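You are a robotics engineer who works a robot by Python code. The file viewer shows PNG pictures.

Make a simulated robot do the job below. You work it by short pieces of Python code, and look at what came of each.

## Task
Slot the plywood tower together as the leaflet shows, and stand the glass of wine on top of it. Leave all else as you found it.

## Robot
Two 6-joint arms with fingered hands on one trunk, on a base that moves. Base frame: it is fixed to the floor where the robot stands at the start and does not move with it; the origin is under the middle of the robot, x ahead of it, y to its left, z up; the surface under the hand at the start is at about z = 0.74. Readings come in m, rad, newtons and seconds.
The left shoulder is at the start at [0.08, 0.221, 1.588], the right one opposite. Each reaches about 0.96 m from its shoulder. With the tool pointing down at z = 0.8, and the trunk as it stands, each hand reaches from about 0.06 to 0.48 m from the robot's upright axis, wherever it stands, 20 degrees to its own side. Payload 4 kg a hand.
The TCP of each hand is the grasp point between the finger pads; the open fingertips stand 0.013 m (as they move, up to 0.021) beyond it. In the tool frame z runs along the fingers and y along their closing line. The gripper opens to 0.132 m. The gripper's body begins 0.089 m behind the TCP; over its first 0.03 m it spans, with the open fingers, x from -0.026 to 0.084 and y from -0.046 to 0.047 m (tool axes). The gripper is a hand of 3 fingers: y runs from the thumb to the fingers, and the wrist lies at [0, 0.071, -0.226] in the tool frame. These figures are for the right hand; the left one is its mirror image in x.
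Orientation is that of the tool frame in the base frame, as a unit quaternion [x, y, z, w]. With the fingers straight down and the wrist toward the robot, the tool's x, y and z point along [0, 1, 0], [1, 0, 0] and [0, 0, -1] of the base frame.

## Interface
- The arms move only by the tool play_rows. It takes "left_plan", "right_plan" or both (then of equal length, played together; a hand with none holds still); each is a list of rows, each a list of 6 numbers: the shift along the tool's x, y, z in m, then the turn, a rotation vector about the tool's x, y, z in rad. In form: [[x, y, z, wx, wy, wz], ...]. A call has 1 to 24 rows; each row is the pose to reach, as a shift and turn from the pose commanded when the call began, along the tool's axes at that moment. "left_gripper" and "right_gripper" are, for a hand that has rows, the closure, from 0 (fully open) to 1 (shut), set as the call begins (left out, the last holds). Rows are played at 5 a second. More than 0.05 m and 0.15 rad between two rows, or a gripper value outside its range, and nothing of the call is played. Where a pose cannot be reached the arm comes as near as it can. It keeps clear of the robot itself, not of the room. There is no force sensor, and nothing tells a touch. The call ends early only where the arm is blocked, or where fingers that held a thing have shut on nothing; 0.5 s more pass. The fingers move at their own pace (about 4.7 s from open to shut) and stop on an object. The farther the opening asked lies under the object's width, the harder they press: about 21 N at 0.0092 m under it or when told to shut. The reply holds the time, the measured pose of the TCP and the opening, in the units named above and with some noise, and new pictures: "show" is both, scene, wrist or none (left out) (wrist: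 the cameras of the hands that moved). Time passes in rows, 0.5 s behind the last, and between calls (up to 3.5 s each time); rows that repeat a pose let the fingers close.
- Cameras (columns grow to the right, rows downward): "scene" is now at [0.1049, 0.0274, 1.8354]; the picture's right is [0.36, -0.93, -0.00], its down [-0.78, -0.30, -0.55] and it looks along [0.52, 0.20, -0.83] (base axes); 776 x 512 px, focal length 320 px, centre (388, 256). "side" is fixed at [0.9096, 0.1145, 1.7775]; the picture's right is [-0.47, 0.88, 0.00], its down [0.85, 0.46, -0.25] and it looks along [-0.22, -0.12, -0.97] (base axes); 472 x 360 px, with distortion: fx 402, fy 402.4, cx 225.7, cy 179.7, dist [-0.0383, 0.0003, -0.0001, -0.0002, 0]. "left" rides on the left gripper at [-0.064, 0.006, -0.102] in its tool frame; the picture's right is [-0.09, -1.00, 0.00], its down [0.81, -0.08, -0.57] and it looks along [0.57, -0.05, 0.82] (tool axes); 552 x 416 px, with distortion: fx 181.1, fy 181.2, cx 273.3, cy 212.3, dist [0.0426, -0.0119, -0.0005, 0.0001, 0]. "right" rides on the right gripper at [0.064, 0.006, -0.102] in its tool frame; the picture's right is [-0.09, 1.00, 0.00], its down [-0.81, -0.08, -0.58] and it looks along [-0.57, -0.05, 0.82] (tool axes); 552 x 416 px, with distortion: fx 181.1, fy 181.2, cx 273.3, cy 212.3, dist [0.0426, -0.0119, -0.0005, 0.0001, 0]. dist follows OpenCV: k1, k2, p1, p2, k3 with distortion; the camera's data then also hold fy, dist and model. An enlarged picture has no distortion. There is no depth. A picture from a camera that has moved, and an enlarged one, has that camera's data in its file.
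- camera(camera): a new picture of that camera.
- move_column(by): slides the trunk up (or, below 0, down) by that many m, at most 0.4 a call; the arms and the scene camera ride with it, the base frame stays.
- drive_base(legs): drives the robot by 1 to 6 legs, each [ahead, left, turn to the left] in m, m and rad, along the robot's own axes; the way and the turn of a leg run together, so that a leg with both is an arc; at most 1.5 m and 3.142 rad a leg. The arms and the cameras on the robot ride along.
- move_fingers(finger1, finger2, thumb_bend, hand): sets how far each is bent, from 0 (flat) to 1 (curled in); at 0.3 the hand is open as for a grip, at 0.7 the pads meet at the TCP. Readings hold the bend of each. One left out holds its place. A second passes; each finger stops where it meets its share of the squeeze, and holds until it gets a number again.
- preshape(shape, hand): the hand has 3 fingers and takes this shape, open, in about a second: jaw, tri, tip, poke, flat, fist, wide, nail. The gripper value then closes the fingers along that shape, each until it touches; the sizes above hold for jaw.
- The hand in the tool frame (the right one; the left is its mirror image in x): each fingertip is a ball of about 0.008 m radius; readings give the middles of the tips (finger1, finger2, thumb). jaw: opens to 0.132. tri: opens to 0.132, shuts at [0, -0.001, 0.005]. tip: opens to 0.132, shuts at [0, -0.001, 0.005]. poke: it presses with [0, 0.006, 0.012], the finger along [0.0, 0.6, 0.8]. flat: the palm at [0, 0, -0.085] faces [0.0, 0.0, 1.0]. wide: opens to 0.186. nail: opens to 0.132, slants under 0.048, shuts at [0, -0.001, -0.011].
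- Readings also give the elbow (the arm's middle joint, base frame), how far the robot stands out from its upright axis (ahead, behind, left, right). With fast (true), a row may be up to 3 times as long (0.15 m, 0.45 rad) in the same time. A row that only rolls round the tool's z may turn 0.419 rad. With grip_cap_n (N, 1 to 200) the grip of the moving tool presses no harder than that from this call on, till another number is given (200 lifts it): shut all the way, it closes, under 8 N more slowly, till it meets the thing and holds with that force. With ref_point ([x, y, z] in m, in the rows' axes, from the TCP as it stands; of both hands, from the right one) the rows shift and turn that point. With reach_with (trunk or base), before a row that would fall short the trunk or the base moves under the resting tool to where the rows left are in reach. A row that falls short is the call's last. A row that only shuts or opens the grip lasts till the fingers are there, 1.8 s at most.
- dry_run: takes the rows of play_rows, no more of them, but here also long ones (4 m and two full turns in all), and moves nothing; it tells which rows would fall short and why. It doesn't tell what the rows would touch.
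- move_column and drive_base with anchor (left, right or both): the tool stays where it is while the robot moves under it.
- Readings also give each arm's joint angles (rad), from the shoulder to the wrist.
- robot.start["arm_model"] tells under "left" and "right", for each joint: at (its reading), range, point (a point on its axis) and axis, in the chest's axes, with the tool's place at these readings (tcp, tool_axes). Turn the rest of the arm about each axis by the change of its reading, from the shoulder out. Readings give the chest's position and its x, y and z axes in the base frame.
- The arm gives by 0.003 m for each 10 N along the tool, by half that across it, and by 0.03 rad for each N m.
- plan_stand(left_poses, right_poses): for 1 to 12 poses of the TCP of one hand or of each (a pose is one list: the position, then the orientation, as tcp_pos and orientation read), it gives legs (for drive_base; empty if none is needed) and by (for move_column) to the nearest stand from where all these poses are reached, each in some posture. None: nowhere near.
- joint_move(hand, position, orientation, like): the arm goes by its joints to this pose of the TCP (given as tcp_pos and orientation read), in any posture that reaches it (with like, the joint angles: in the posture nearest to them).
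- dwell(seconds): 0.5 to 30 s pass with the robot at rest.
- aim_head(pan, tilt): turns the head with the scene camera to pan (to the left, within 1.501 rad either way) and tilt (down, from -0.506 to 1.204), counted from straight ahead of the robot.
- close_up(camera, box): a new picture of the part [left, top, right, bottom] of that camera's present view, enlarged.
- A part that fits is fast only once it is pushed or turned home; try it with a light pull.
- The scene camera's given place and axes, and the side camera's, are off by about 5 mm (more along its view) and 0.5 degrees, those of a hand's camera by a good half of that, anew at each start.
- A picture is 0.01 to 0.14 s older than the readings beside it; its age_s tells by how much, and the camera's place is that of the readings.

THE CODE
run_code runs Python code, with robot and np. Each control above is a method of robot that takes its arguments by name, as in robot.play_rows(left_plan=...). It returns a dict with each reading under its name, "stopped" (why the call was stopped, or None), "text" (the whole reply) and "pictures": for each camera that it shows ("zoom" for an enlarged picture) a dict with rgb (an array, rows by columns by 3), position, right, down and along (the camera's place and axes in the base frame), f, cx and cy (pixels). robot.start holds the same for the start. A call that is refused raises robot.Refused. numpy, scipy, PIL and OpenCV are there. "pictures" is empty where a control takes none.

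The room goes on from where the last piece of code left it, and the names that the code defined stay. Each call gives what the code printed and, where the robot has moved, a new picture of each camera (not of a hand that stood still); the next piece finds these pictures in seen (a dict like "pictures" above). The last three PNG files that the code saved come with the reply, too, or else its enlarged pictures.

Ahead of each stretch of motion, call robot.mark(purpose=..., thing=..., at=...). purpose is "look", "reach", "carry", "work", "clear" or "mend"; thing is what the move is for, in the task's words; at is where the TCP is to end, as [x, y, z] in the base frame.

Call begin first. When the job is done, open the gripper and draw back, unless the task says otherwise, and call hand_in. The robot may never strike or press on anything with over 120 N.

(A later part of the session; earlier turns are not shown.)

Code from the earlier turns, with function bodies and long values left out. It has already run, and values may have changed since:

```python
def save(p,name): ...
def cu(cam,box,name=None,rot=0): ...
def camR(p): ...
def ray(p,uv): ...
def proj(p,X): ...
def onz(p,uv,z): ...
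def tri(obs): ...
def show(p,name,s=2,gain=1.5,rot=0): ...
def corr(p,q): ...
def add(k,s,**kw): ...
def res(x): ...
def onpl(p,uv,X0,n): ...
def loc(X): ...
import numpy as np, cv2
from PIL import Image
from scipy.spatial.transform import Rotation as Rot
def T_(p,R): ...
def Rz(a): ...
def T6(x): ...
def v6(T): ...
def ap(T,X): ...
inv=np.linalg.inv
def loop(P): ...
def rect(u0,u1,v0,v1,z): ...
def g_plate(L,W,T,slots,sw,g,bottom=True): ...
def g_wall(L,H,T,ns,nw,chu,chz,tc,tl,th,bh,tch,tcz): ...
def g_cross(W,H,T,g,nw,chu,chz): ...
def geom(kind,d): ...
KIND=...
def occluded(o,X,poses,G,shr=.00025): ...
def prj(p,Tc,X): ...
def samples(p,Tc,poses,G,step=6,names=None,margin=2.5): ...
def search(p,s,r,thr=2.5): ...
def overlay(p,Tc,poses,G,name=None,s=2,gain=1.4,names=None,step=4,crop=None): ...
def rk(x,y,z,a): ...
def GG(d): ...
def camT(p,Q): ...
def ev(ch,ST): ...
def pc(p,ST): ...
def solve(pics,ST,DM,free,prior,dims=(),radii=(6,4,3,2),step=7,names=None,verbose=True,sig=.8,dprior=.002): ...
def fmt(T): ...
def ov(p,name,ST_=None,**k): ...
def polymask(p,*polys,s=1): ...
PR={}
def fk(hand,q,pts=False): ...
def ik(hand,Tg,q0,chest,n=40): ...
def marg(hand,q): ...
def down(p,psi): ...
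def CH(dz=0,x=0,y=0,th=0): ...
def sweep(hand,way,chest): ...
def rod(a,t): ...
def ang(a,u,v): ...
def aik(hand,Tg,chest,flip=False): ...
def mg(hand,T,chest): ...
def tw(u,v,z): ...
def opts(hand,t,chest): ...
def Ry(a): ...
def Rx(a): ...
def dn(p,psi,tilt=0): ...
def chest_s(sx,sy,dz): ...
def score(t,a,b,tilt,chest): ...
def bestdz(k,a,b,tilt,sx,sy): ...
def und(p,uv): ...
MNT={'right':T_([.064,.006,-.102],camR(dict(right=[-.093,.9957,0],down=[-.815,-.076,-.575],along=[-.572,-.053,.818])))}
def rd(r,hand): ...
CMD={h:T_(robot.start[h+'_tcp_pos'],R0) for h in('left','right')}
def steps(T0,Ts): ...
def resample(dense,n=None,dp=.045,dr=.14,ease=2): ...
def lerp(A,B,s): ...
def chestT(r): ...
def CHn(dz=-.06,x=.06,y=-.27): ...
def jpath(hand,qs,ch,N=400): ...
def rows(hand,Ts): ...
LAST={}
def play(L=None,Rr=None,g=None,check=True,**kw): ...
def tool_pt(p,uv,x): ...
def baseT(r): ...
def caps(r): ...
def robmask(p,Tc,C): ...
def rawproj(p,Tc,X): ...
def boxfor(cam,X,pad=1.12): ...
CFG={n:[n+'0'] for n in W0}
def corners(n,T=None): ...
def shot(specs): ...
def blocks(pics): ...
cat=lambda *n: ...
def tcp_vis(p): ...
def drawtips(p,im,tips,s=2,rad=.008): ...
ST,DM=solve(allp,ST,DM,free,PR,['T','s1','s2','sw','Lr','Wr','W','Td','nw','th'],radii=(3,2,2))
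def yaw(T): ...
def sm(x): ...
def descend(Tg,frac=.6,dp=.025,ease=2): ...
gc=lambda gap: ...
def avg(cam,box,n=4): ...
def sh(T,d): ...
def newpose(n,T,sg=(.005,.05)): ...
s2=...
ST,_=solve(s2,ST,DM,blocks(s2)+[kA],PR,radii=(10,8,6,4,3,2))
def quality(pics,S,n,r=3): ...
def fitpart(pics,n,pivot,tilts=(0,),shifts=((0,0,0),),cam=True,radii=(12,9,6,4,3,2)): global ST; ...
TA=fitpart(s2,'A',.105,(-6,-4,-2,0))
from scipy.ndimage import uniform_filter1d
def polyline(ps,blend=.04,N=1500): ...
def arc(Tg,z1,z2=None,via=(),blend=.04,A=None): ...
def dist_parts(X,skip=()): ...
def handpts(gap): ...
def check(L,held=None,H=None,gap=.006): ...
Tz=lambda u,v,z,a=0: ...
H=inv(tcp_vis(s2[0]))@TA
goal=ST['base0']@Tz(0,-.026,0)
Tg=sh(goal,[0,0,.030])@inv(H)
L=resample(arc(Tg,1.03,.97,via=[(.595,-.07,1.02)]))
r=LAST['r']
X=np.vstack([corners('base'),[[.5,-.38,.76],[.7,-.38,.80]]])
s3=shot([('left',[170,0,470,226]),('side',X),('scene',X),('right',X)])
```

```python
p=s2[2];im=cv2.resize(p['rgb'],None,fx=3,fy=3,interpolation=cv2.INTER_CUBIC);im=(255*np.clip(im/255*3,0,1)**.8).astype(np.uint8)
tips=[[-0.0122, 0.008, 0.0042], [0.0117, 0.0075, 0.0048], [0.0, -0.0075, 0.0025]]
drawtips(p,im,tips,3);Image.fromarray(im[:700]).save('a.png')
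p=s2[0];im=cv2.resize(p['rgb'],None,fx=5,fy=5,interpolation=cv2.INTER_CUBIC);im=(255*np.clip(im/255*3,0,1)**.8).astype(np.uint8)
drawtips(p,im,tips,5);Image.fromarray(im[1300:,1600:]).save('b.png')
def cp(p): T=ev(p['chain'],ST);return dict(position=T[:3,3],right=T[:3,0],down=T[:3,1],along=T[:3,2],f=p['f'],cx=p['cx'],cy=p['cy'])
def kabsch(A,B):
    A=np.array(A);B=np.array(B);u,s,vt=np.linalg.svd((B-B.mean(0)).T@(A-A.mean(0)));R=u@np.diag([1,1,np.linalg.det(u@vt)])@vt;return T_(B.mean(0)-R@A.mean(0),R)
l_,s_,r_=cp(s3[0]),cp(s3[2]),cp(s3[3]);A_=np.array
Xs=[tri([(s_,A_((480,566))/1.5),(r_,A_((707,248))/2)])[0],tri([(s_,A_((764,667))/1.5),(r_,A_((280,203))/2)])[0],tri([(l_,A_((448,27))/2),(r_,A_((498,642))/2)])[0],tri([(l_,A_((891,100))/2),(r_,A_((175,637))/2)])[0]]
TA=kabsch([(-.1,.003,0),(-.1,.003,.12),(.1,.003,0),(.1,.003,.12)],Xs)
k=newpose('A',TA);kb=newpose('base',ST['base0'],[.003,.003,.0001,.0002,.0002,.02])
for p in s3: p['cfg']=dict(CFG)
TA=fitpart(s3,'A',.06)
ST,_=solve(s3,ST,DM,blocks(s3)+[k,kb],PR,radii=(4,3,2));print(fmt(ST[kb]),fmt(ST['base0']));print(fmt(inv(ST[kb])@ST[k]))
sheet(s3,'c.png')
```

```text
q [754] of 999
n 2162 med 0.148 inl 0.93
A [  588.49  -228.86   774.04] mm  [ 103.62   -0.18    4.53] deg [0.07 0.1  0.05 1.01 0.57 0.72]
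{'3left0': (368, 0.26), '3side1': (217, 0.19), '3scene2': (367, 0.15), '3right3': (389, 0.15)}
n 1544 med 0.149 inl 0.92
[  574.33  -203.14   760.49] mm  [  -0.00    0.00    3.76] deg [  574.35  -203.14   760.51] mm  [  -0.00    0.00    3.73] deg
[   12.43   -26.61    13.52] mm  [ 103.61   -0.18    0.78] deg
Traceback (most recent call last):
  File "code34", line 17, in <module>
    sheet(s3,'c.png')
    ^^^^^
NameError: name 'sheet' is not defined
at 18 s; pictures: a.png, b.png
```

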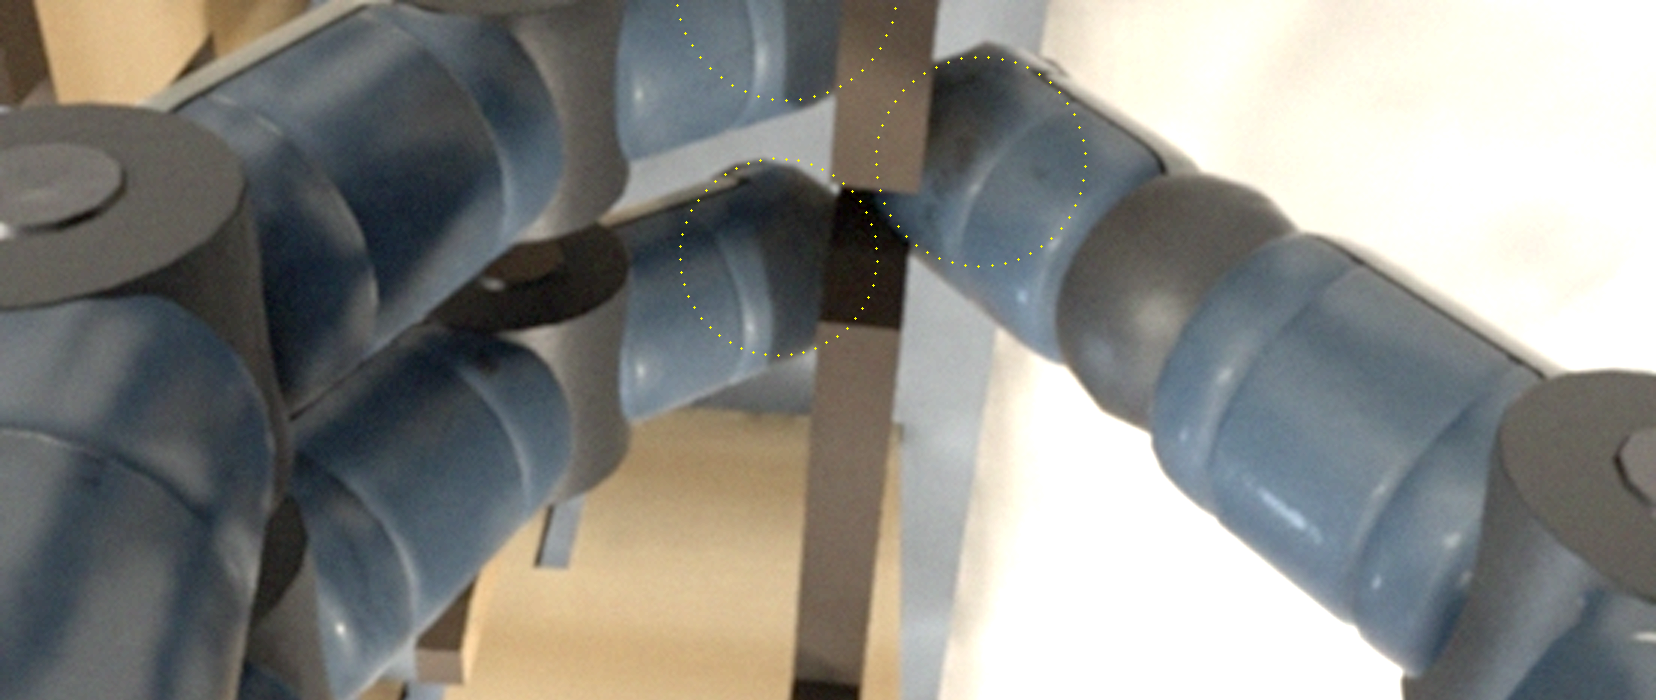

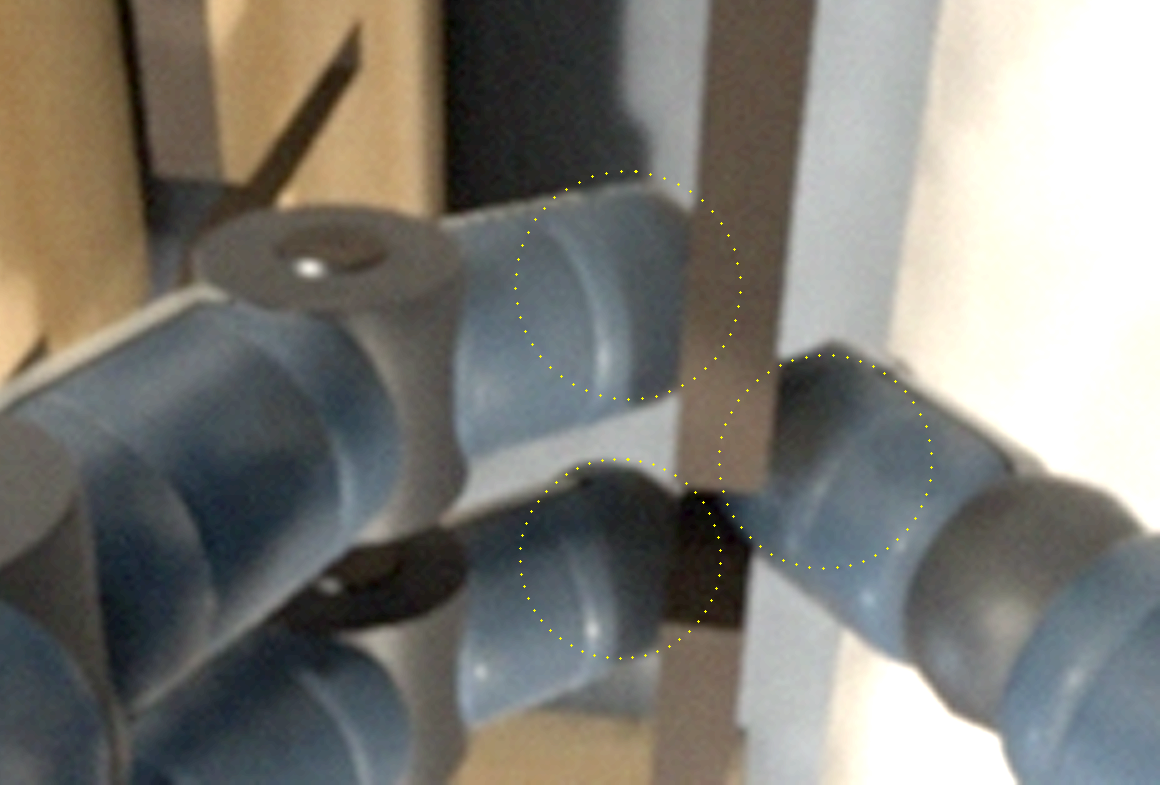

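```python
def sheet(ps,name='a.png',lines=True):
    ims=[ov(p,None,s=(1.5 if p['cam']!='scene' else 1.22),gain=1.9 if p['cam']=='left' else 1.3,names=None if lines else [],step=5) for p in [ps[0]]+ps[-3:]]
    ims=[cv2.resize(i,(int(i.shape[1]*600/i.shape[0]),600),interpolation=cv2.INTER_AREA) for i in ims];a=np.hstack(ims[:2]);b=np.hstack(ims[2:]);w=max(a.shape[1],b.shape[1])
    Image.fromarray(np.vstack([np.pad(x,((0,0),(0,w-x.shape[1]),(0,0))) for x in(a,b)])).save(name)
CFG['base']=['base0']
TA=ST[CFG['A'][0]];print(corners('A')[:,2].min())
# right tool in wall frame: y along wall z, z along -wall y
RW=np.array([[1,0,0],[0,0,1],[0,-1,0.]]).T;print(np.linalg.det(RW))
Rg=TA[:3,:3]@RW@Rx(np.radians(-4.3))
pc_=ap(TA,[.001,0,.060]);Tgr=T_(pc_,Rg);Tgr[:3,3]+=-Rg[:,2]*((.749-ap(Tgr,[0,.067,.0052])[2])/-Rg[2,2])
print(fmt(Tgr),ap(Tgr,[[0,.067,.0052],[0,-.067,.0042],[0,.074,.0052]]),ap(inv(TA)@Tgr,[[0,.074,.0052],[0,-.0747,.0042]]))
ch=chestT(r)
for dz in(0,-.03,-.05,-.07):
    c=sh(ch,[0,0,dz]);print(dz,aik('right',Tgr,c))
    for al,pos in((60,(.53,-.17,.82)),(75,(.53,-.17,.82)),(94,(.53,-.15,.82)),(80,(.56,-.17,.83))):
        Wh=T_(pos,Rz(np.radians(al+90)));Tr=Wh@inv(TA)@Tgr;Tl=dn(ap(Wh,[-.035,0,.108]),al)
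        print('   ',al,aik('right',Tr,c),aik('left',Tl,c),round(mg('left',sh(Tl,[0,0,.08]),c),2))
```

```text
0.7399205198436561
1.0
[  594.18  -287.76   764.97] mm  [-170.69   -0.18    4.53] deg [[ 0.5994 -0.3528  0.749 ]
 [ 0.5889 -0.2212  0.7717]
 [ 0.5999 -0.3597  0.7479]] [[ 0.001   0.0055  0.1338]
 [ 0.001  -0.0047 -0.0146]]
0 None
    60 [-0.4065 -0.0159  0.      1.0102  1.2963 -0.532  -1.6682] [-0.1641  0.2229  0.      1.4098  0.6779 -1.8467  1.3352] -0.01
    75 [-0.278   0.1261  0.      0.8361  1.2353 -0.8324 -1.8697] [-0.1351  0.1786  0.      1.4687  0.701  -1.71    1.5278] 0.12
    94 None [-0.0633  0.1084  0.      1.5575  0.6912 -1.558   1.7387] 0.27
    80 [-0.2322  0.2746  0.      0.6613  1.209  -0.9252 -1.9496] [-0.1188  0.245   0.      1.4087  0.7021 -1.6693  1.5864] 0.17
-0.03 [-0.2085  0.4368  0.      0.6329  0.9599 -1.1627  1.2459]
    60 [-0.4065 -0.0763  0.      1.1831  1.1249 -0.5718 -1.4671] [-0.1641  0.2227  0.      1.4973  0.6956 -1.9143  1.3933] -0.07
    75 [-0.278   0.0533  0.      1.0379  1.1316 -0.8812 -1.7115] [-0.135   0.1795  0.      1.5547  0.7108 -1.7762  1.585 ] 0.06
    94 [-0.2563  0.3348  0.      0.6437  1.1034 -1.1074 -1.9894] [-0.0632  0.1109  0.      1.6418  0.6923 -1.6248  1.7939] 0.21
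    80 [-0.2322  0.1836  0.      0.9048  1.1101 -0.9864 -1.7785] [-0.1187  0.2465  0.      1.4939  0.7095 -1.7353  1.6431] 0.11
-0.05 [-0.2085  0.3787  0.      0.7962  0.9262 -1.2245  1.3375]
    60 [-0.4064 -0.1082  0.      1.2831  1.0347 -0.604  -1.3588] [-0.164   0.2265  0.      1.5504  0.7097 -1.9577  1.4326] -0.11
    75 [-0.278   0.0174  0.      1.1484  1.0785 -0.9148 -1.6263] [-0.135   0.184   0.      1.6071  0.7194 -1.8192  1.6232] 0.02
    94 [-0.2563  0.2703  0.      0.816   1.0588 -1.1582 -1.8844] [-0.0632  0.1163  0.      1.6935  0.6951 -1.6688  1.8305] 0.17
    80 [-0.2322  0.1432  0.      1.0271  1.0641 -1.0244 -1.6927] [-0.1187  0.2514  0.      1.5454  0.7165 -1.7781  1.6806] 0.07
-0.07 [-0.2085  0.3396  0.      0.9215  0.9035 -1.2771  1.4095]
    60 [-0.4064 -0.135   0.      1.3746  0.9588 -0.6392 -1.2655] [-0.164   0.2333  0.      1.5998  0.7256 -2.0001  1.4728] -0.15
    75 [-0.278  -0.0119  0.      1.247   1.0336 -0.9489 -1.5512] [-0.1349  0.1915  0.      1.6559  0.7297 -1.8614  1.6619] -0.02
    94 [-0.2563  0.2258  0.      0.9483  1.0275 -1.2024 -1.8023] [-0.0631  0.1248  0.      1.7418  0.6995 -1.7124  1.8673] 0.12
    80 [-0.2322  0.1116  0.      1.1328  1.0267 -1.0616 -1.6184] [-0.1186  0.2593  0.      1.5933  0.725  -1.82    1.7183] 0.03
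at 18 s; pictures: none, as the robot has not moved
```

```python
def armcaps(h,T,ch,gap=.132):
    q=aik(h,T,ch);y=gap/2+.008
    rr={'chest axes':ch[:3,:3].T,'chest position':ch[:3,3]}
    for k in('left','right'):
        rr[k+'_tcp_pos']=T[:3,3];rr[k+'_orientation']=Rot.from_matrix(T[:3,:3]).as_quat();rr[k+'_fingertips']=[(-.012,y,.005),(.012,y,.005),(0,-y,.004)];rr[k+'_joint angles']=q
    C=caps(rr);C=C[:len(C)//2] if h=='left' else C[len(C)//2:]
    return np.vstack([np.linspace(a,b,6) for a,b,_ in C]),np.repeat([c[2] for c in C],6)
def mutual(Ll,Lr,ch,gl=.04):
    o=[]
    for a,b in zip(Ll,Lr):
        X,rx=armcaps('left',a,ch,gl);Y,ry=armcaps('right',b,ch);d=np.linalg.norm(X[:,None]-Y[None],axis=2)-rx[:,None]-ry[None]
        dw=min((np.linalg.norm(np.maximum(np.maximum(lo-Y,Y-hi),0),axis=1)-ry).min() for lo,hi in((A_([.56,-.9,.7]),A_([.86,-.505,1.32])),(A_([.48,-.9,1.25]),A_([.8,-.39,1.42]))))
        o.append('%d/%d'%(d.min()*1000,dw*1000))
    print('arm-arm/testwall mm',' '.join(o))
robot.mark(purpose='mend',thing='fallen long wall of the tower',at=Tgr[:3,3].tolist())
r=robot.move_column(by=-.03);LAST['r']=r;ch=chestT(r)
for h in CMD: CMD[h]=rd(r,h)
Tpre=Tgr@Tz(0,0,-.04)
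Twait=dn([.58,-.09,1.06],90)
X=polyline([CMD['left'][:3,3],[.578,-.2,.97],Twait[:3,3]]);dl=[T_(x,lerp(CMD['left'],Twait,s)[:3,:3]) for x,s in zip(X,np.linspace(0,1,len(X)))]
X=polyline([CMD['right'][:3,3],[.47,-.38,.90],ap(Tgr,[0,0,-.09]),Tpre[:3,3]]);dr_=[T_(x,lerp(CMD['right'],Tpre,sm(s/.9))[:3,:3]) for x,s in zip(X,np.linspace(0,1,len(X)))]
print([aik('right',T,ch).round(2) for T in dr_[::250]])
Lr=resample(dr_);Ll=resample(dl);Ll+=[Ll[-1]]*(len(Lr)-len(Ll));print(len(Lr));mutual(Ll,Lr,ch)
```

```text
[array([ 0.12, -0.71,  0.  ,  2.25, -0.14, -1.06, -1.9 ]), array([-0.02, -0.57,  0.  ,  2.15, -0.12, -1.  , -2.01]), array([-0.01, -0.42,  0.  ,  2.  ,  0.26, -0.86, -2.77]), array([-0.02, -0.2 ,  0.  ,  1.79,  0.74, -1.02,  2.59]), array([-0.09,  0.03,  0.  ,  1.51,  0.89, -1.29,  1.94]), array([-0.17,  0.23,  0.  ,  1.21,  0.88, -1.4 ,  1.56])]
24
arm-arm/testwall mm 235/148 227/134 227/111 242/96 264/84 286/78 297/77 299/78 287/71 275/67 264/61 251/44 239/32 227/28 216/15 207/-2 198/-16 190/-21 182/-13 172/1 163/17 158/31 166/39 173/41
at 19 s; pictures: scene, right, left, side
```

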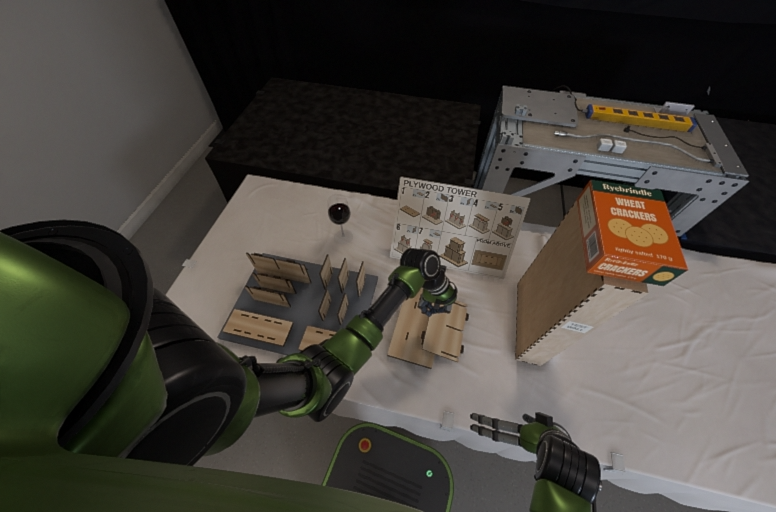

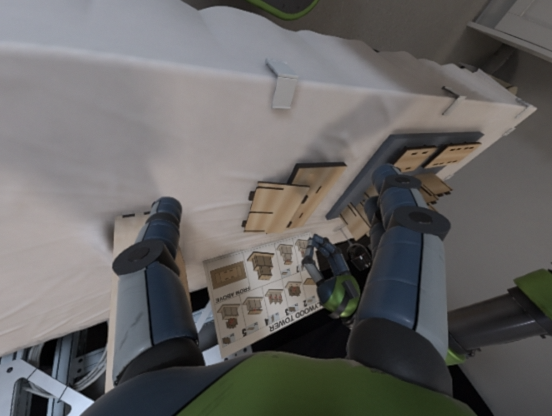

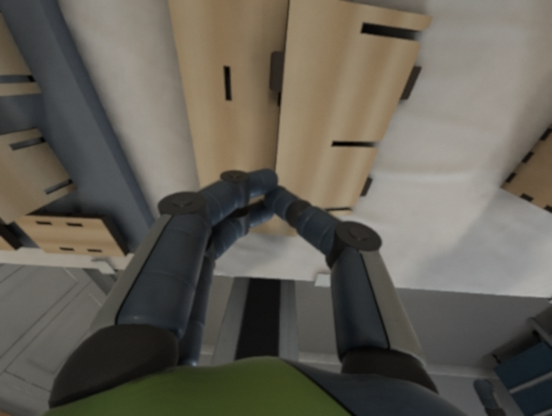

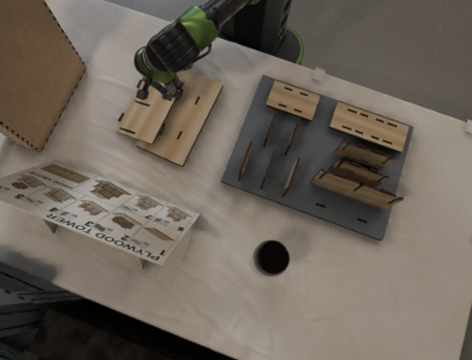

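```python
def jpath2(hand,Tend,vias,ch,N=600,A=None):
    from scipy.interpolate import make_interp_spline
    A=CMD[hand] if A is None else A
    qs=[aik(hand,A,ch)]+list(vias)+[aik(hand,Tend,ch)];sp=make_interp_spline(np.linspace(0,1,len(qs)),np.array(qs),k=min(2,len(qs)-1))
    return [A]+[ch@fk(hand,sp(s)) for s in np.linspace(0,1,N)[1:-1]]+[Tend]
q0=aik('right',CMD['right'],ch);q1=aik('right',Tpre,ch);print(q0,q1)
qm=(q0+q1)/2+[-.12,0,0,.1,0,-.1,0]
dr_=jpath2('right',Tpre,[qm],ch);print(len(resample(dr_)),steps(dr_[0],dr_[1:])[1].sum())
Lr=resample(dr_);Ll=resample(dl);Ll+=[Ll[-1]]*(len(Lr)-len(Ll));mutual(Ll,Lr,ch)
print(np.array([np.r_[T[:3,3],T[:3,2],armcaps('right',T,ch)[0][:,2].min()] for T in Lr[1::2]]).round(2))
```

```text
[ 0.1197 -0.706   0.      2.2471 -0.141  -1.0567 -1.9029] [-0.1945  0.34    0.      0.9136  0.9033 -1.2829  1.3947]
29 3.704484192985876
arm-arm/testwall mm 236/153 226/147 204/139 193/132 194/127 203/123 209/121 208/116 197/103 191/92 189/81 193/71 200/61 210/54 197/46 185/41 175/36 169/33 165/31 165/30 167/30 171/31 177/33 183/35 181/37 178/40 175/42 174/41 173/41
[[ 0.36 -0.44  0.92  0.28  0.53 -0.8   0.89]
 [ 0.4  -0.41  0.92  0.38  0.62 -0.69  0.87]
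 [ 0.44 -0.39  0.92  0.47  0.66 -0.59  0.86]
 [ 0.48 -0.37  0.92  0.56  0.65 -0.51  0.85]
 [ 0.51 -0.35  0.91  0.64  0.61 -0.47  0.84]
 [ 0.54 -0.34  0.9   0.7   0.54 -0.48  0.83]
 [ 0.57 -0.33  0.89  0.73  0.45 -0.51  0.83]
 [ 0.59 -0.33  0.87  0.72  0.36 -0.59  0.82]
 [ 0.6  -0.32  0.85  0.68  0.28 -0.67  0.81]
 [ 0.61 -0.32  0.84  0.6   0.21 -0.77  0.81]
 [ 0.61 -0.31  0.82  0.48  0.16 -0.86  0.8 ]
 [ 0.61 -0.31  0.81  0.33  0.13 -0.93  0.8 ]
 [ 0.6  -0.3   0.8   0.17  0.13 -0.98  0.79]
 [ 0.6  -0.3   0.8   0.02  0.16 -0.99  0.79]]
at 19 s; pictures: none, as the robot has not moved
```

```python
dr2=[sh(T,[0,.015*np.sin(np.pi*s),.04*np.sin(np.pi*s**2)]) for T,s in zip(dr_,np.linspace(0,1,len(dr_)))]
Lr=resample(dr2,n=23);Ll=resample(dl);Ll+=[Ll[-1]]*(len(Lr)-len(Ll));mutual(Ll,Lr,ch)
def play(L=None,Rr=None,g=None,check=True,**kw):
    a={}
    if L is not None: a['left_plan']=rows('left',L)
    if Rr is not None: a['right_plan']=rows('right',Rr)
    if check:
        t=robot.dry_run(**a)['text']
        if 'would fall short' in t: raise Exception(t)
    if g is not None: a['left_gripper']=float(g)
    r=robot.play_rows(**a,**kw);LAST['r']=r
    for h,X in(('left',L),('right',Rr)):
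        if X is None: continue
        CMD[h]=X[-1]
        print('t',r['t'],h,'gap',r[h+'_finger_gap'],'err',((np.array(r[h+'_tcp_pos'])-CMD[h][:3,3])*1000).round(1),(Rot.from_matrix(rd(r,h)[:3,:3]@CMD[h][:3,:3].T).as_rotvec()*1000).round(1),'trunk',r['trunk travel left (down, up)'][1],'tips',(np.array(r[h+'_fingertips'])[:,1:]*1000).round(1).tolist())
    if r['stopped']: raise Exception(r['stopped'])
    return r
r=play(Ll,Lr,g=gc(.04),right_gripper=gc(.128),fast=True)
def tcp_vis(p): return ev(p['chain'][:2],ST)@inv(MNT[p['cam']])
X=cat('A','base')
s4=shot([('right',[80,0,460,286]),('right',[100,150,420,390]),('side',X),('scene',X),('left',X)])
fitpart(s4,'A',.06);print(fmt(tcp_vis(s4[0])),fmt(CMD['right']),fmt(ST[s4[0]['chain'][1]]));sheet(s4)
```

```text
arm-arm/testwall mm 234/153 216/145 185/134 166/126 161/119 168/114 172/108 172/94 167/81 171/70 181/60 171/53 154/47 142/43 136/41 136/39 142/39 152/40 163/41 164/42 168/44 171/42 173/41
t 25.2 left gap 0.0398 err [-1.   0.3 -0.4] [-6. -6.  6.] trunk 0.09 tips [[27.9, 4.7], [28.7, 4.7], [-29.0, 4.3]]
t 25.2 right gap 0.1273 err [-0.7 -0.6  0.6] [ 1.6  1.1 -3.1] trunk 0.09 tips [[72.2, 5.3], [72.1, 5.0], [-72.8, 3.7]]
q [878] of 1223
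n 2719 med 0.134 inl 0.95
A [  588.49  -228.87   774.07] mm  [ 103.52   -0.19    4.51] deg [0.05 0.09 0.05 0.98 0.49 0.73]
{'4right0': (434, 0.13), '4right1': (262, 0.15), '4side2': (251, 0.16), '4scene3': (359, 0.13), '4left4': (287, 0.21)}
[  592.76  -293.13   805.25] mm  [-170.61   -0.13    4.48] deg [  594.57  -294.22   804.44] mm  [-170.69   -0.18    4.53] deg [    0.20    -0.96    -0.91] mm  [   0.02   -0.01   -0.06] deg
at 25 s; pictures: scene, right, left, side, a.png
```

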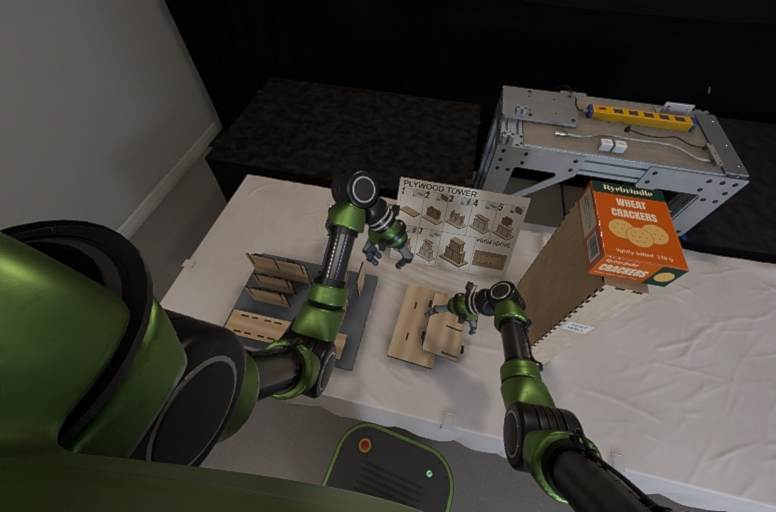

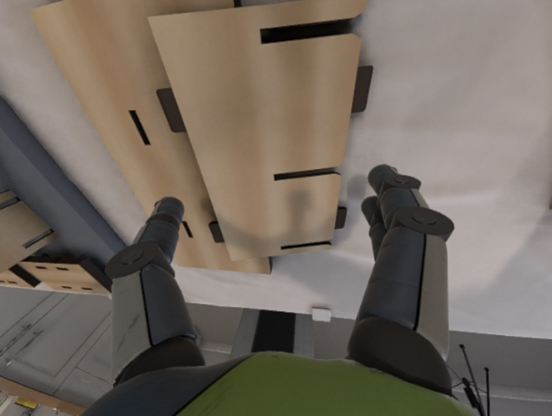

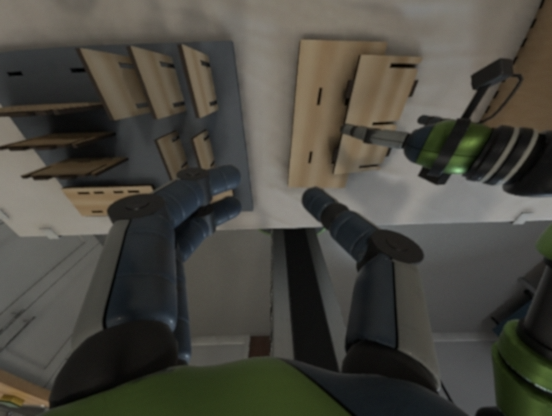

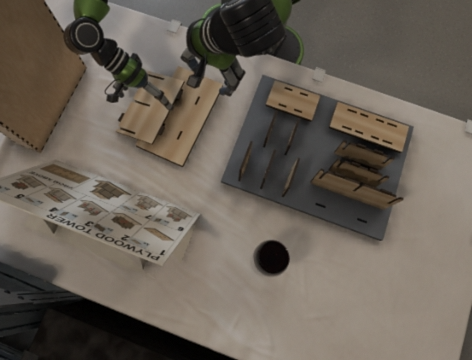

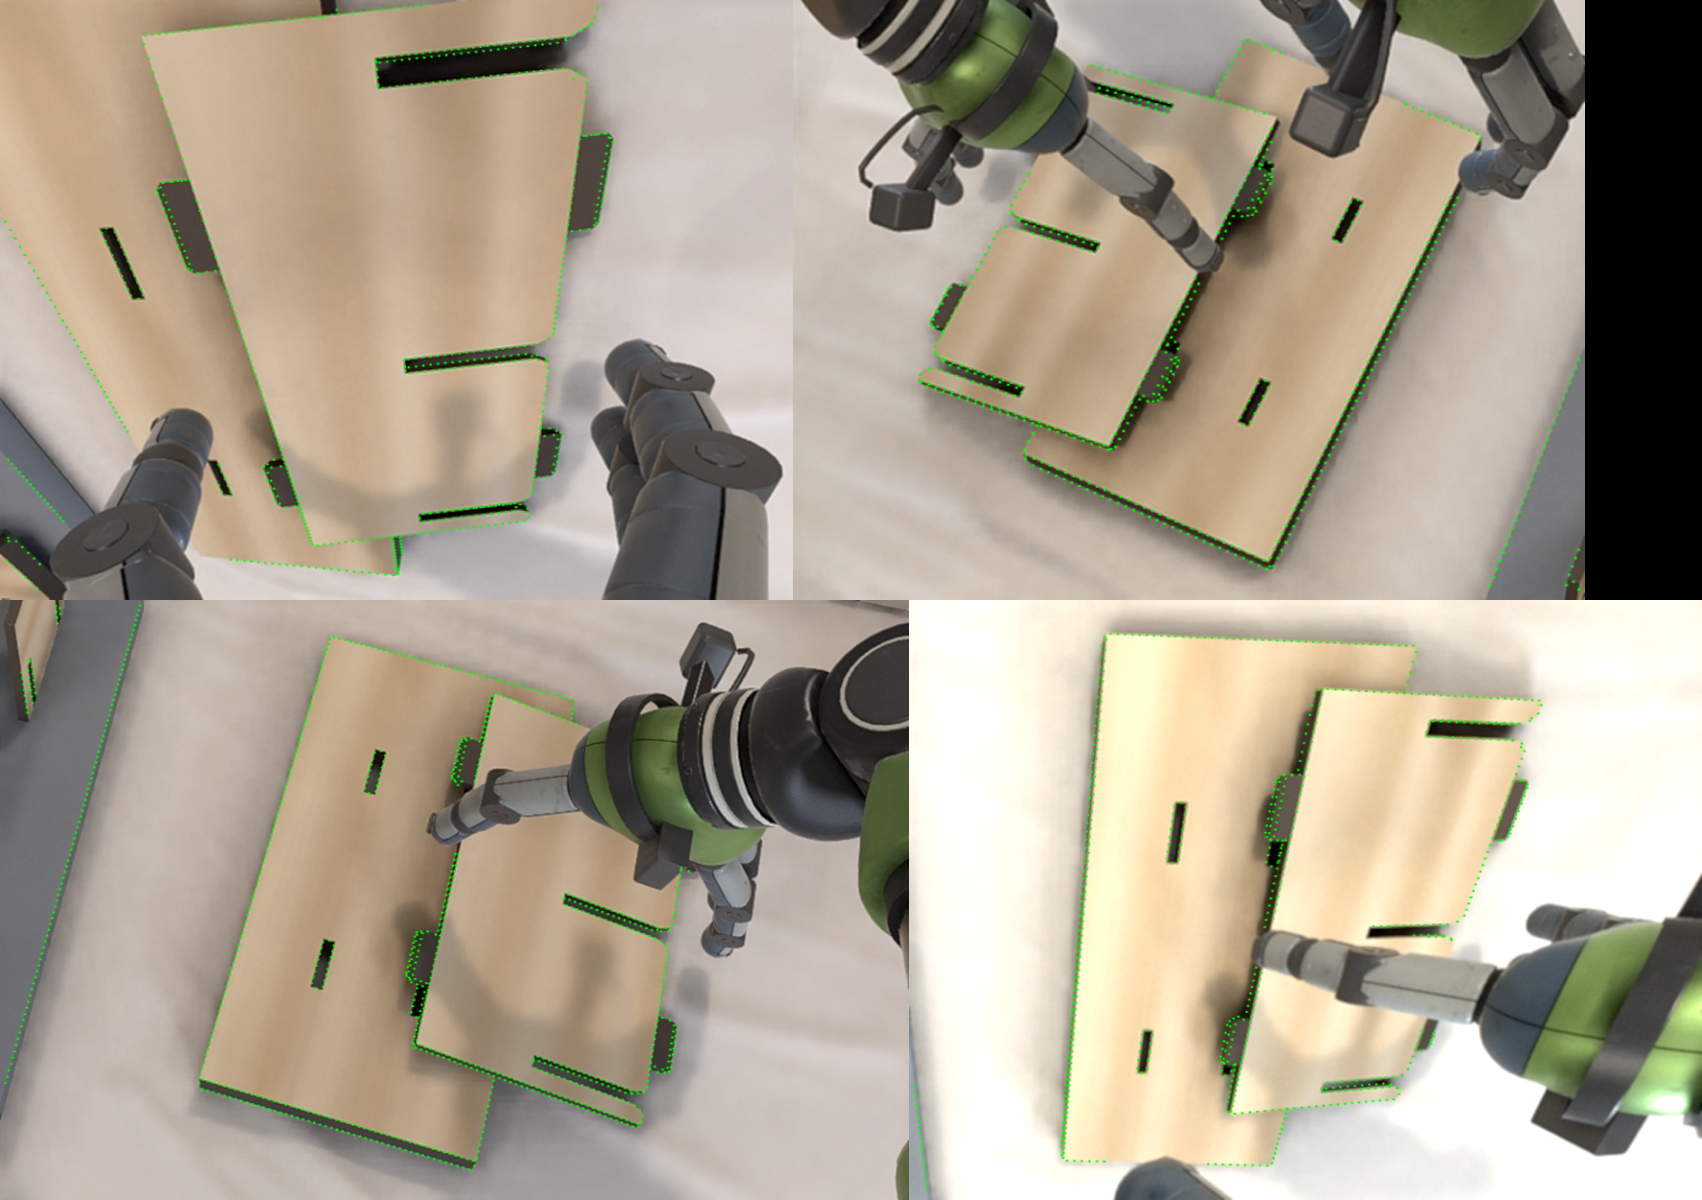

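```python
T1=sh(Tgr,[.0012,0,0])
r=play(None,[T1@Tz(0,0,-z) for z in(.032,.02,.009,.003,0)])
r=play(None,[T1]*3+[T1@Tz(0,0,z) for z in(.002,.004,.005)],right_gripper=gc(.108),grip_cap_n=8)
k=newpose('A',ST[CFG['A'][0]])
s5=shot([('right',[100,60,460,331]),('right',[100,130,280,266]),('right',[290,120,470,256]),('side',X),('scene',X),('left',X)])
TA=fitpart(s5,'A',.06);Tt=tcp_vis(s5[0]);print(fmt(Tt),fmt(CMD['right']));print('tips in wall frame',ap(inv(TA)@Tt,r['right_fingertips'])*1000,'world z',ap(Tt,r['right_fingertips'])[:,2]);sheet(s5)
```

```text
t 26.5 right gap 0.1273 err [-1.2  1.1  1.2] [ 1.6  1.1 -3.1] trunk 0.09 tips [[72.2, 5.3], [72.1, 5.0], [-72.8, 3.7]]
t 28.5 right gap 0.1177 err [-0.2  0.6  3.8] [-4.3 -1.  -5.2] trunk 0.09 tips [[65.7, 6.6], [65.9, 5.0], [-67.4, 3.8]]
q [853] of 1169
n 2589 med 0.144 inl 0.92
A [  589.21  -227.87   774.50] mm  [ 103.78   -0.11    4.16] deg [0.05 0.06 0.04 0.85 0.45 0.64]
{'5right0': (368, 0.16), '5right1': (157, 0.19), '5right2': (175, 0.18), '5side3': (233, 0.16), '5scene4': (340, 0.13), '5left5': (258, 0.23)}
[  594.40  -286.63   764.46] mm  [-171.04   -0.09    4.35] deg [  595.33  -286.96   760.04] mm  [-170.69   -0.18    4.53] deg
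tips in wall frame [[ 13.0997   3.223  125.6605]
 [-11.1981   4.8619 125.8024]
 [  0.3689  -5.1485  -7.1649]] world z [0.7477 0.7492 0.7712]
at 28 s; pictures: scene, right, side, a.png
```

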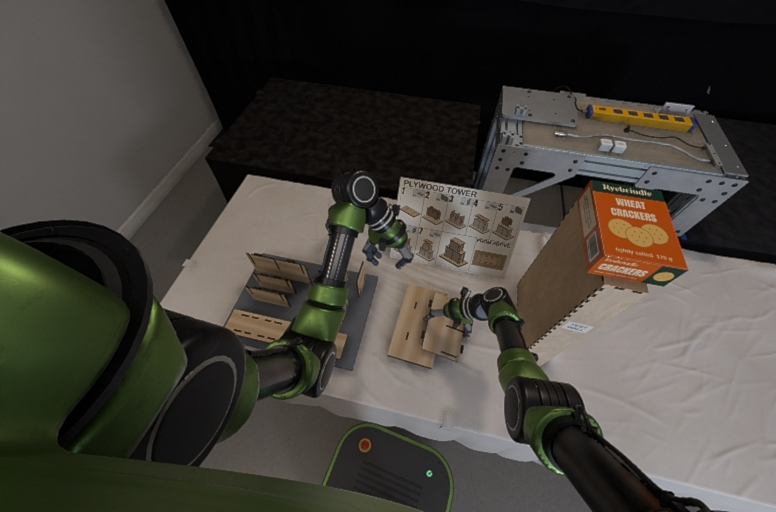

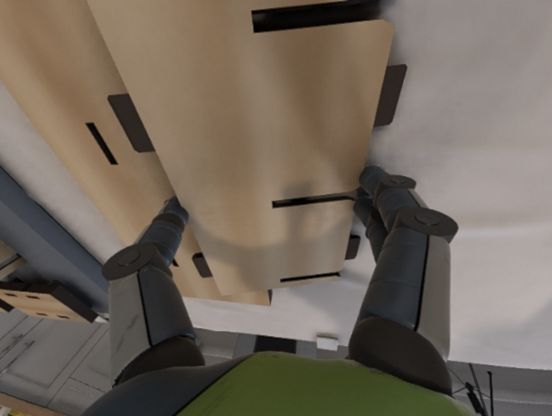

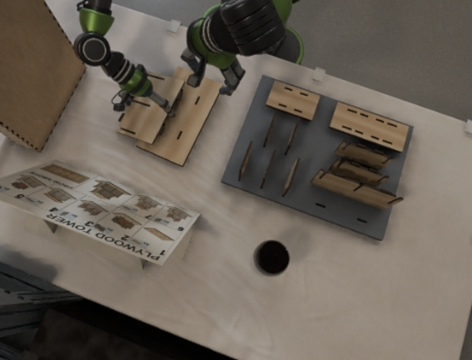

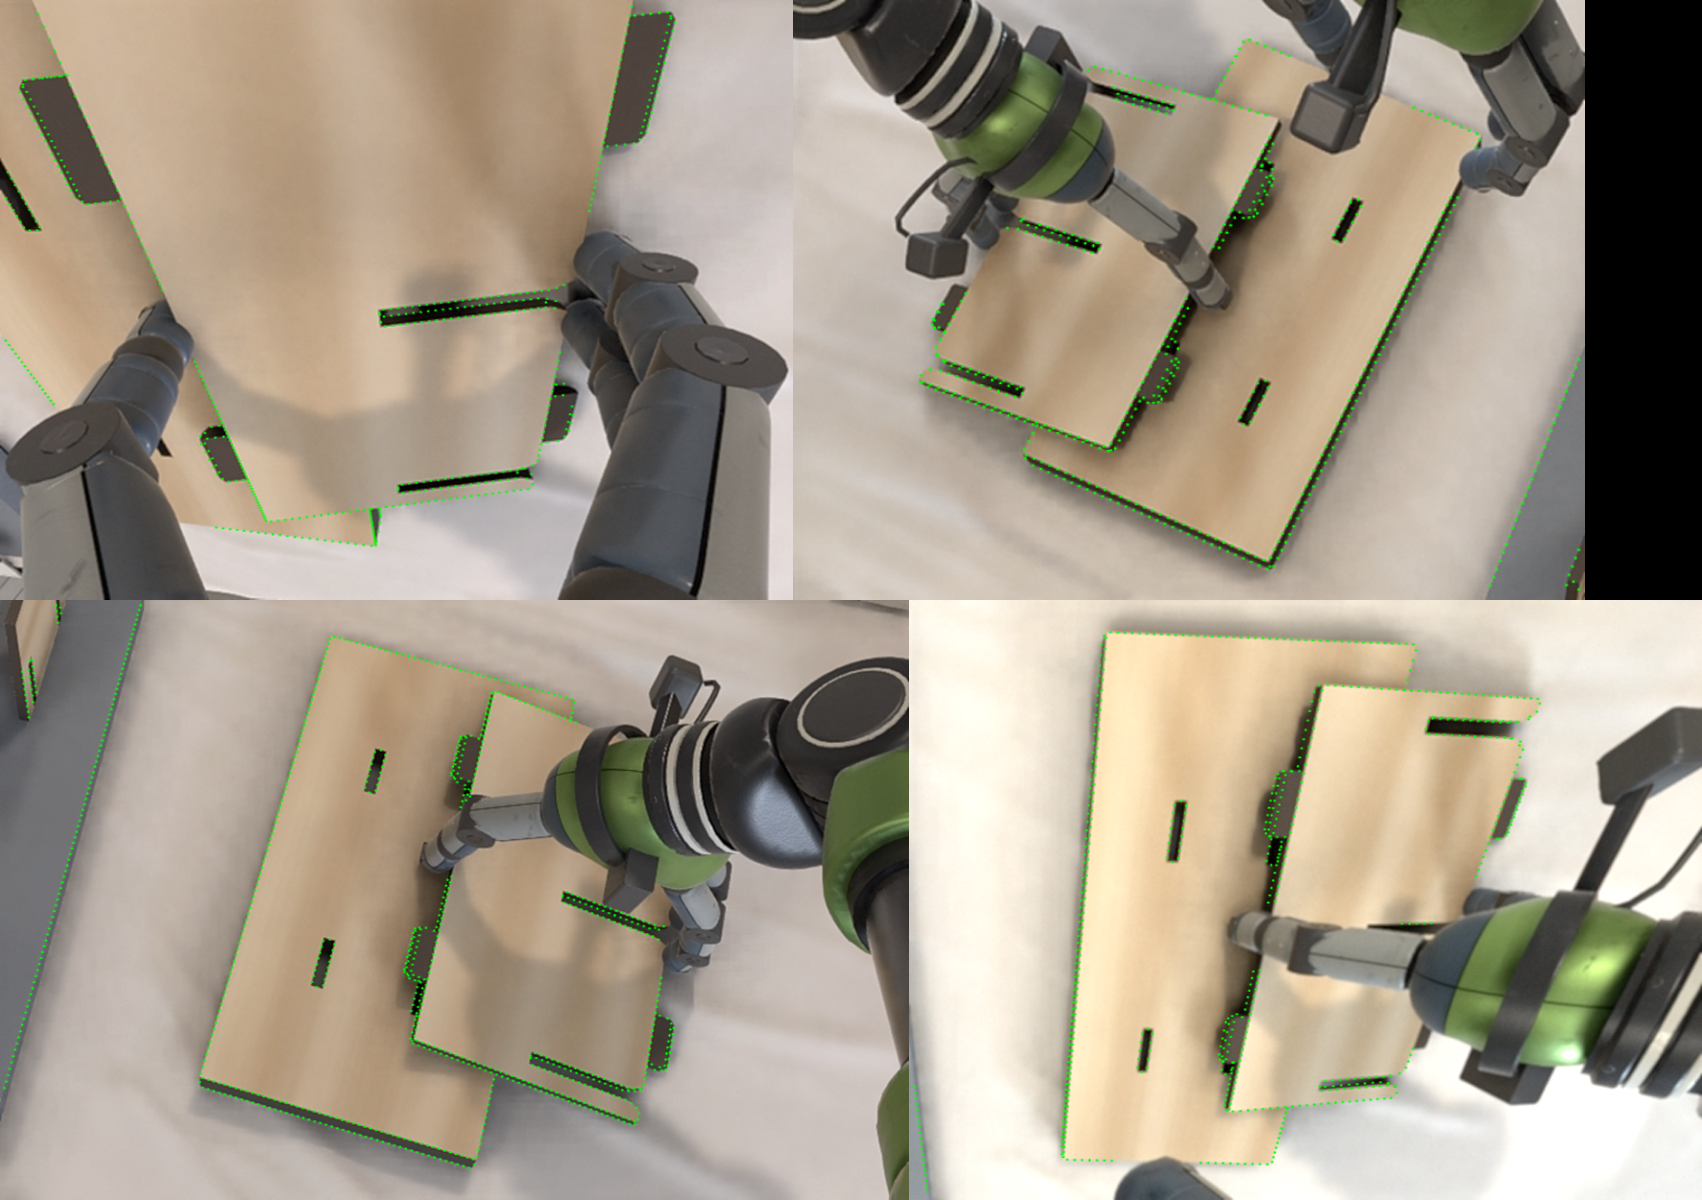

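```python
HR=inv(Tt)@TA;print(fmt(HR))
r=play(None,[sh(T1,[0,0,z]) for z in(-.002,.001,.005,.01,.015,.02)])
def lookR(HR,tilts=(0,)):
    global cur
    k=newpose('A',rd(LAST['r'],'right')@HR);X=cat('A','base')
    cur=shot([('right',[100,60,460,331]),('right',[100,130,280,266]),('right',[290,120,470,256]),('side',X),('scene',X),('left',X)])
    TA=fitpart(cur,'A',0,tilts);Tt=tcp_vis(cur[0]);print(fmt(Tt),fmt(CMD['right']));print('tips in wall frame',ap(inv(TA)@Tt,LAST['r']['right_fingertips'])*1000);sheet(cur);print(fmt(inv(Tt)@TA));return TA,inv(Tt)@TA
TA,HR=lookR(HR)
```

```text
[   -0.70   -59.83    -0.73] mm  [ -85.18    0.05    0.19] deg
t 30.0 right gap 0.1081 err [-1.5  0.5  0. ] [ 1.6  0.9 -1.1] trunk 0.09 tips [[61.6, 5.9], [61.3, 6.0], [-61.4, 5.1]]
Traceback (most recent call last):
  File "code40", line 3, in <module>
    r=play(None,[sh(T1,[0,0,z]) for z in(-.002,.001,.005,.01,.015,.02)])
  File "code38", line 17, in play
    if r['stopped']: raise Exception(r['stopped'])
                     ^^^^^^^^^^^^^^^^^^^^^^^^^^^^^
Exception: stopped in row 6 (right hand): the held thing left the tool; the commanded pose is now the measured one
at 30 s; pictures: scene, right, side
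```

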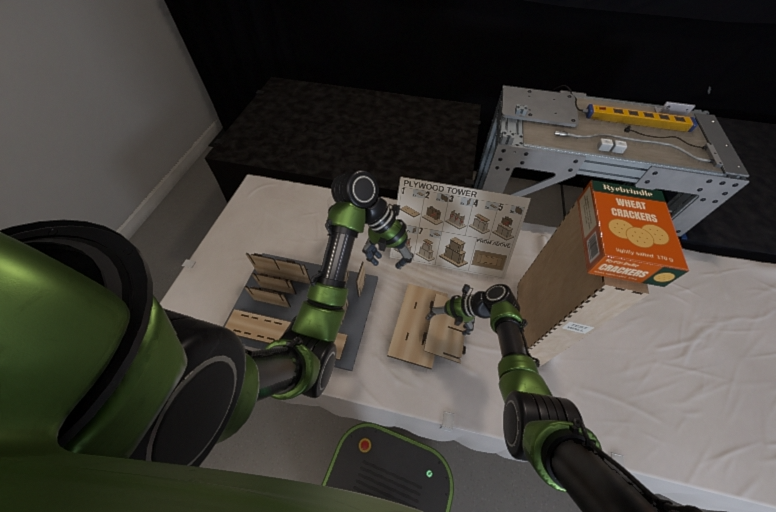

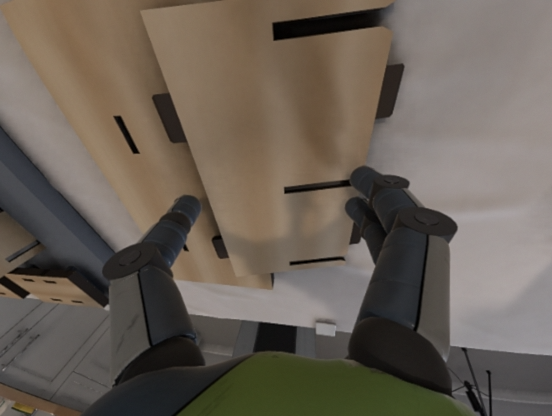

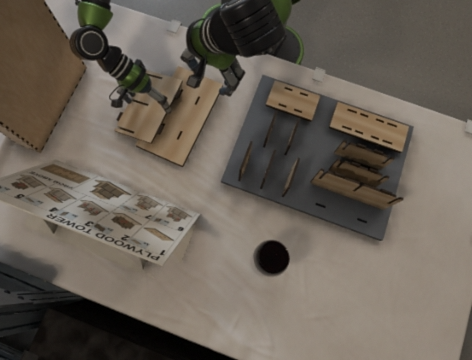

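```python
k=newpose('A',ST[CFG['A'][0]],(.02,.1));X=cat('A','base')
s6=shot([('right',[100,0,480,286]),('right',[100,130,440,386]),('side',X),('scene',X),('left',X)])
TA=fitpart(s6,'A',.13,tilts=(0,-1.5),shifts=[(0,0,z) for z in(0,.004,.007,.010,.013)])
print(fmt(inv(ST['base0'])@TA));Tt=tcp_vis(s6[0]);print(fmt(Tt));sheet(s6)
```

```text
q [889, 889, 889, 889, 889, 889, 889, 889, 578, 569] of 1153
n 2610 med 0.133 inl 0.94
A [  587.66  -234.07   772.17] mm  [ 102.57   -0.30    5.03] deg [0.05 0.08 0.05 0.98 0.49 0.71]
{'6right0': (423, 0.15), '6right1': (245, 0.14), '6side2': (237, 0.15), '6scene3': (337, 0.14), '6left4': (281, 0.21)}
[   11.27   -31.73    11.65] mm  [ 102.57   -0.30    1.29] deg
[  593.71  -287.06   784.59] mm  [-170.67   -0.13    4.49] deg
at 30 s; pictures: a.png
```

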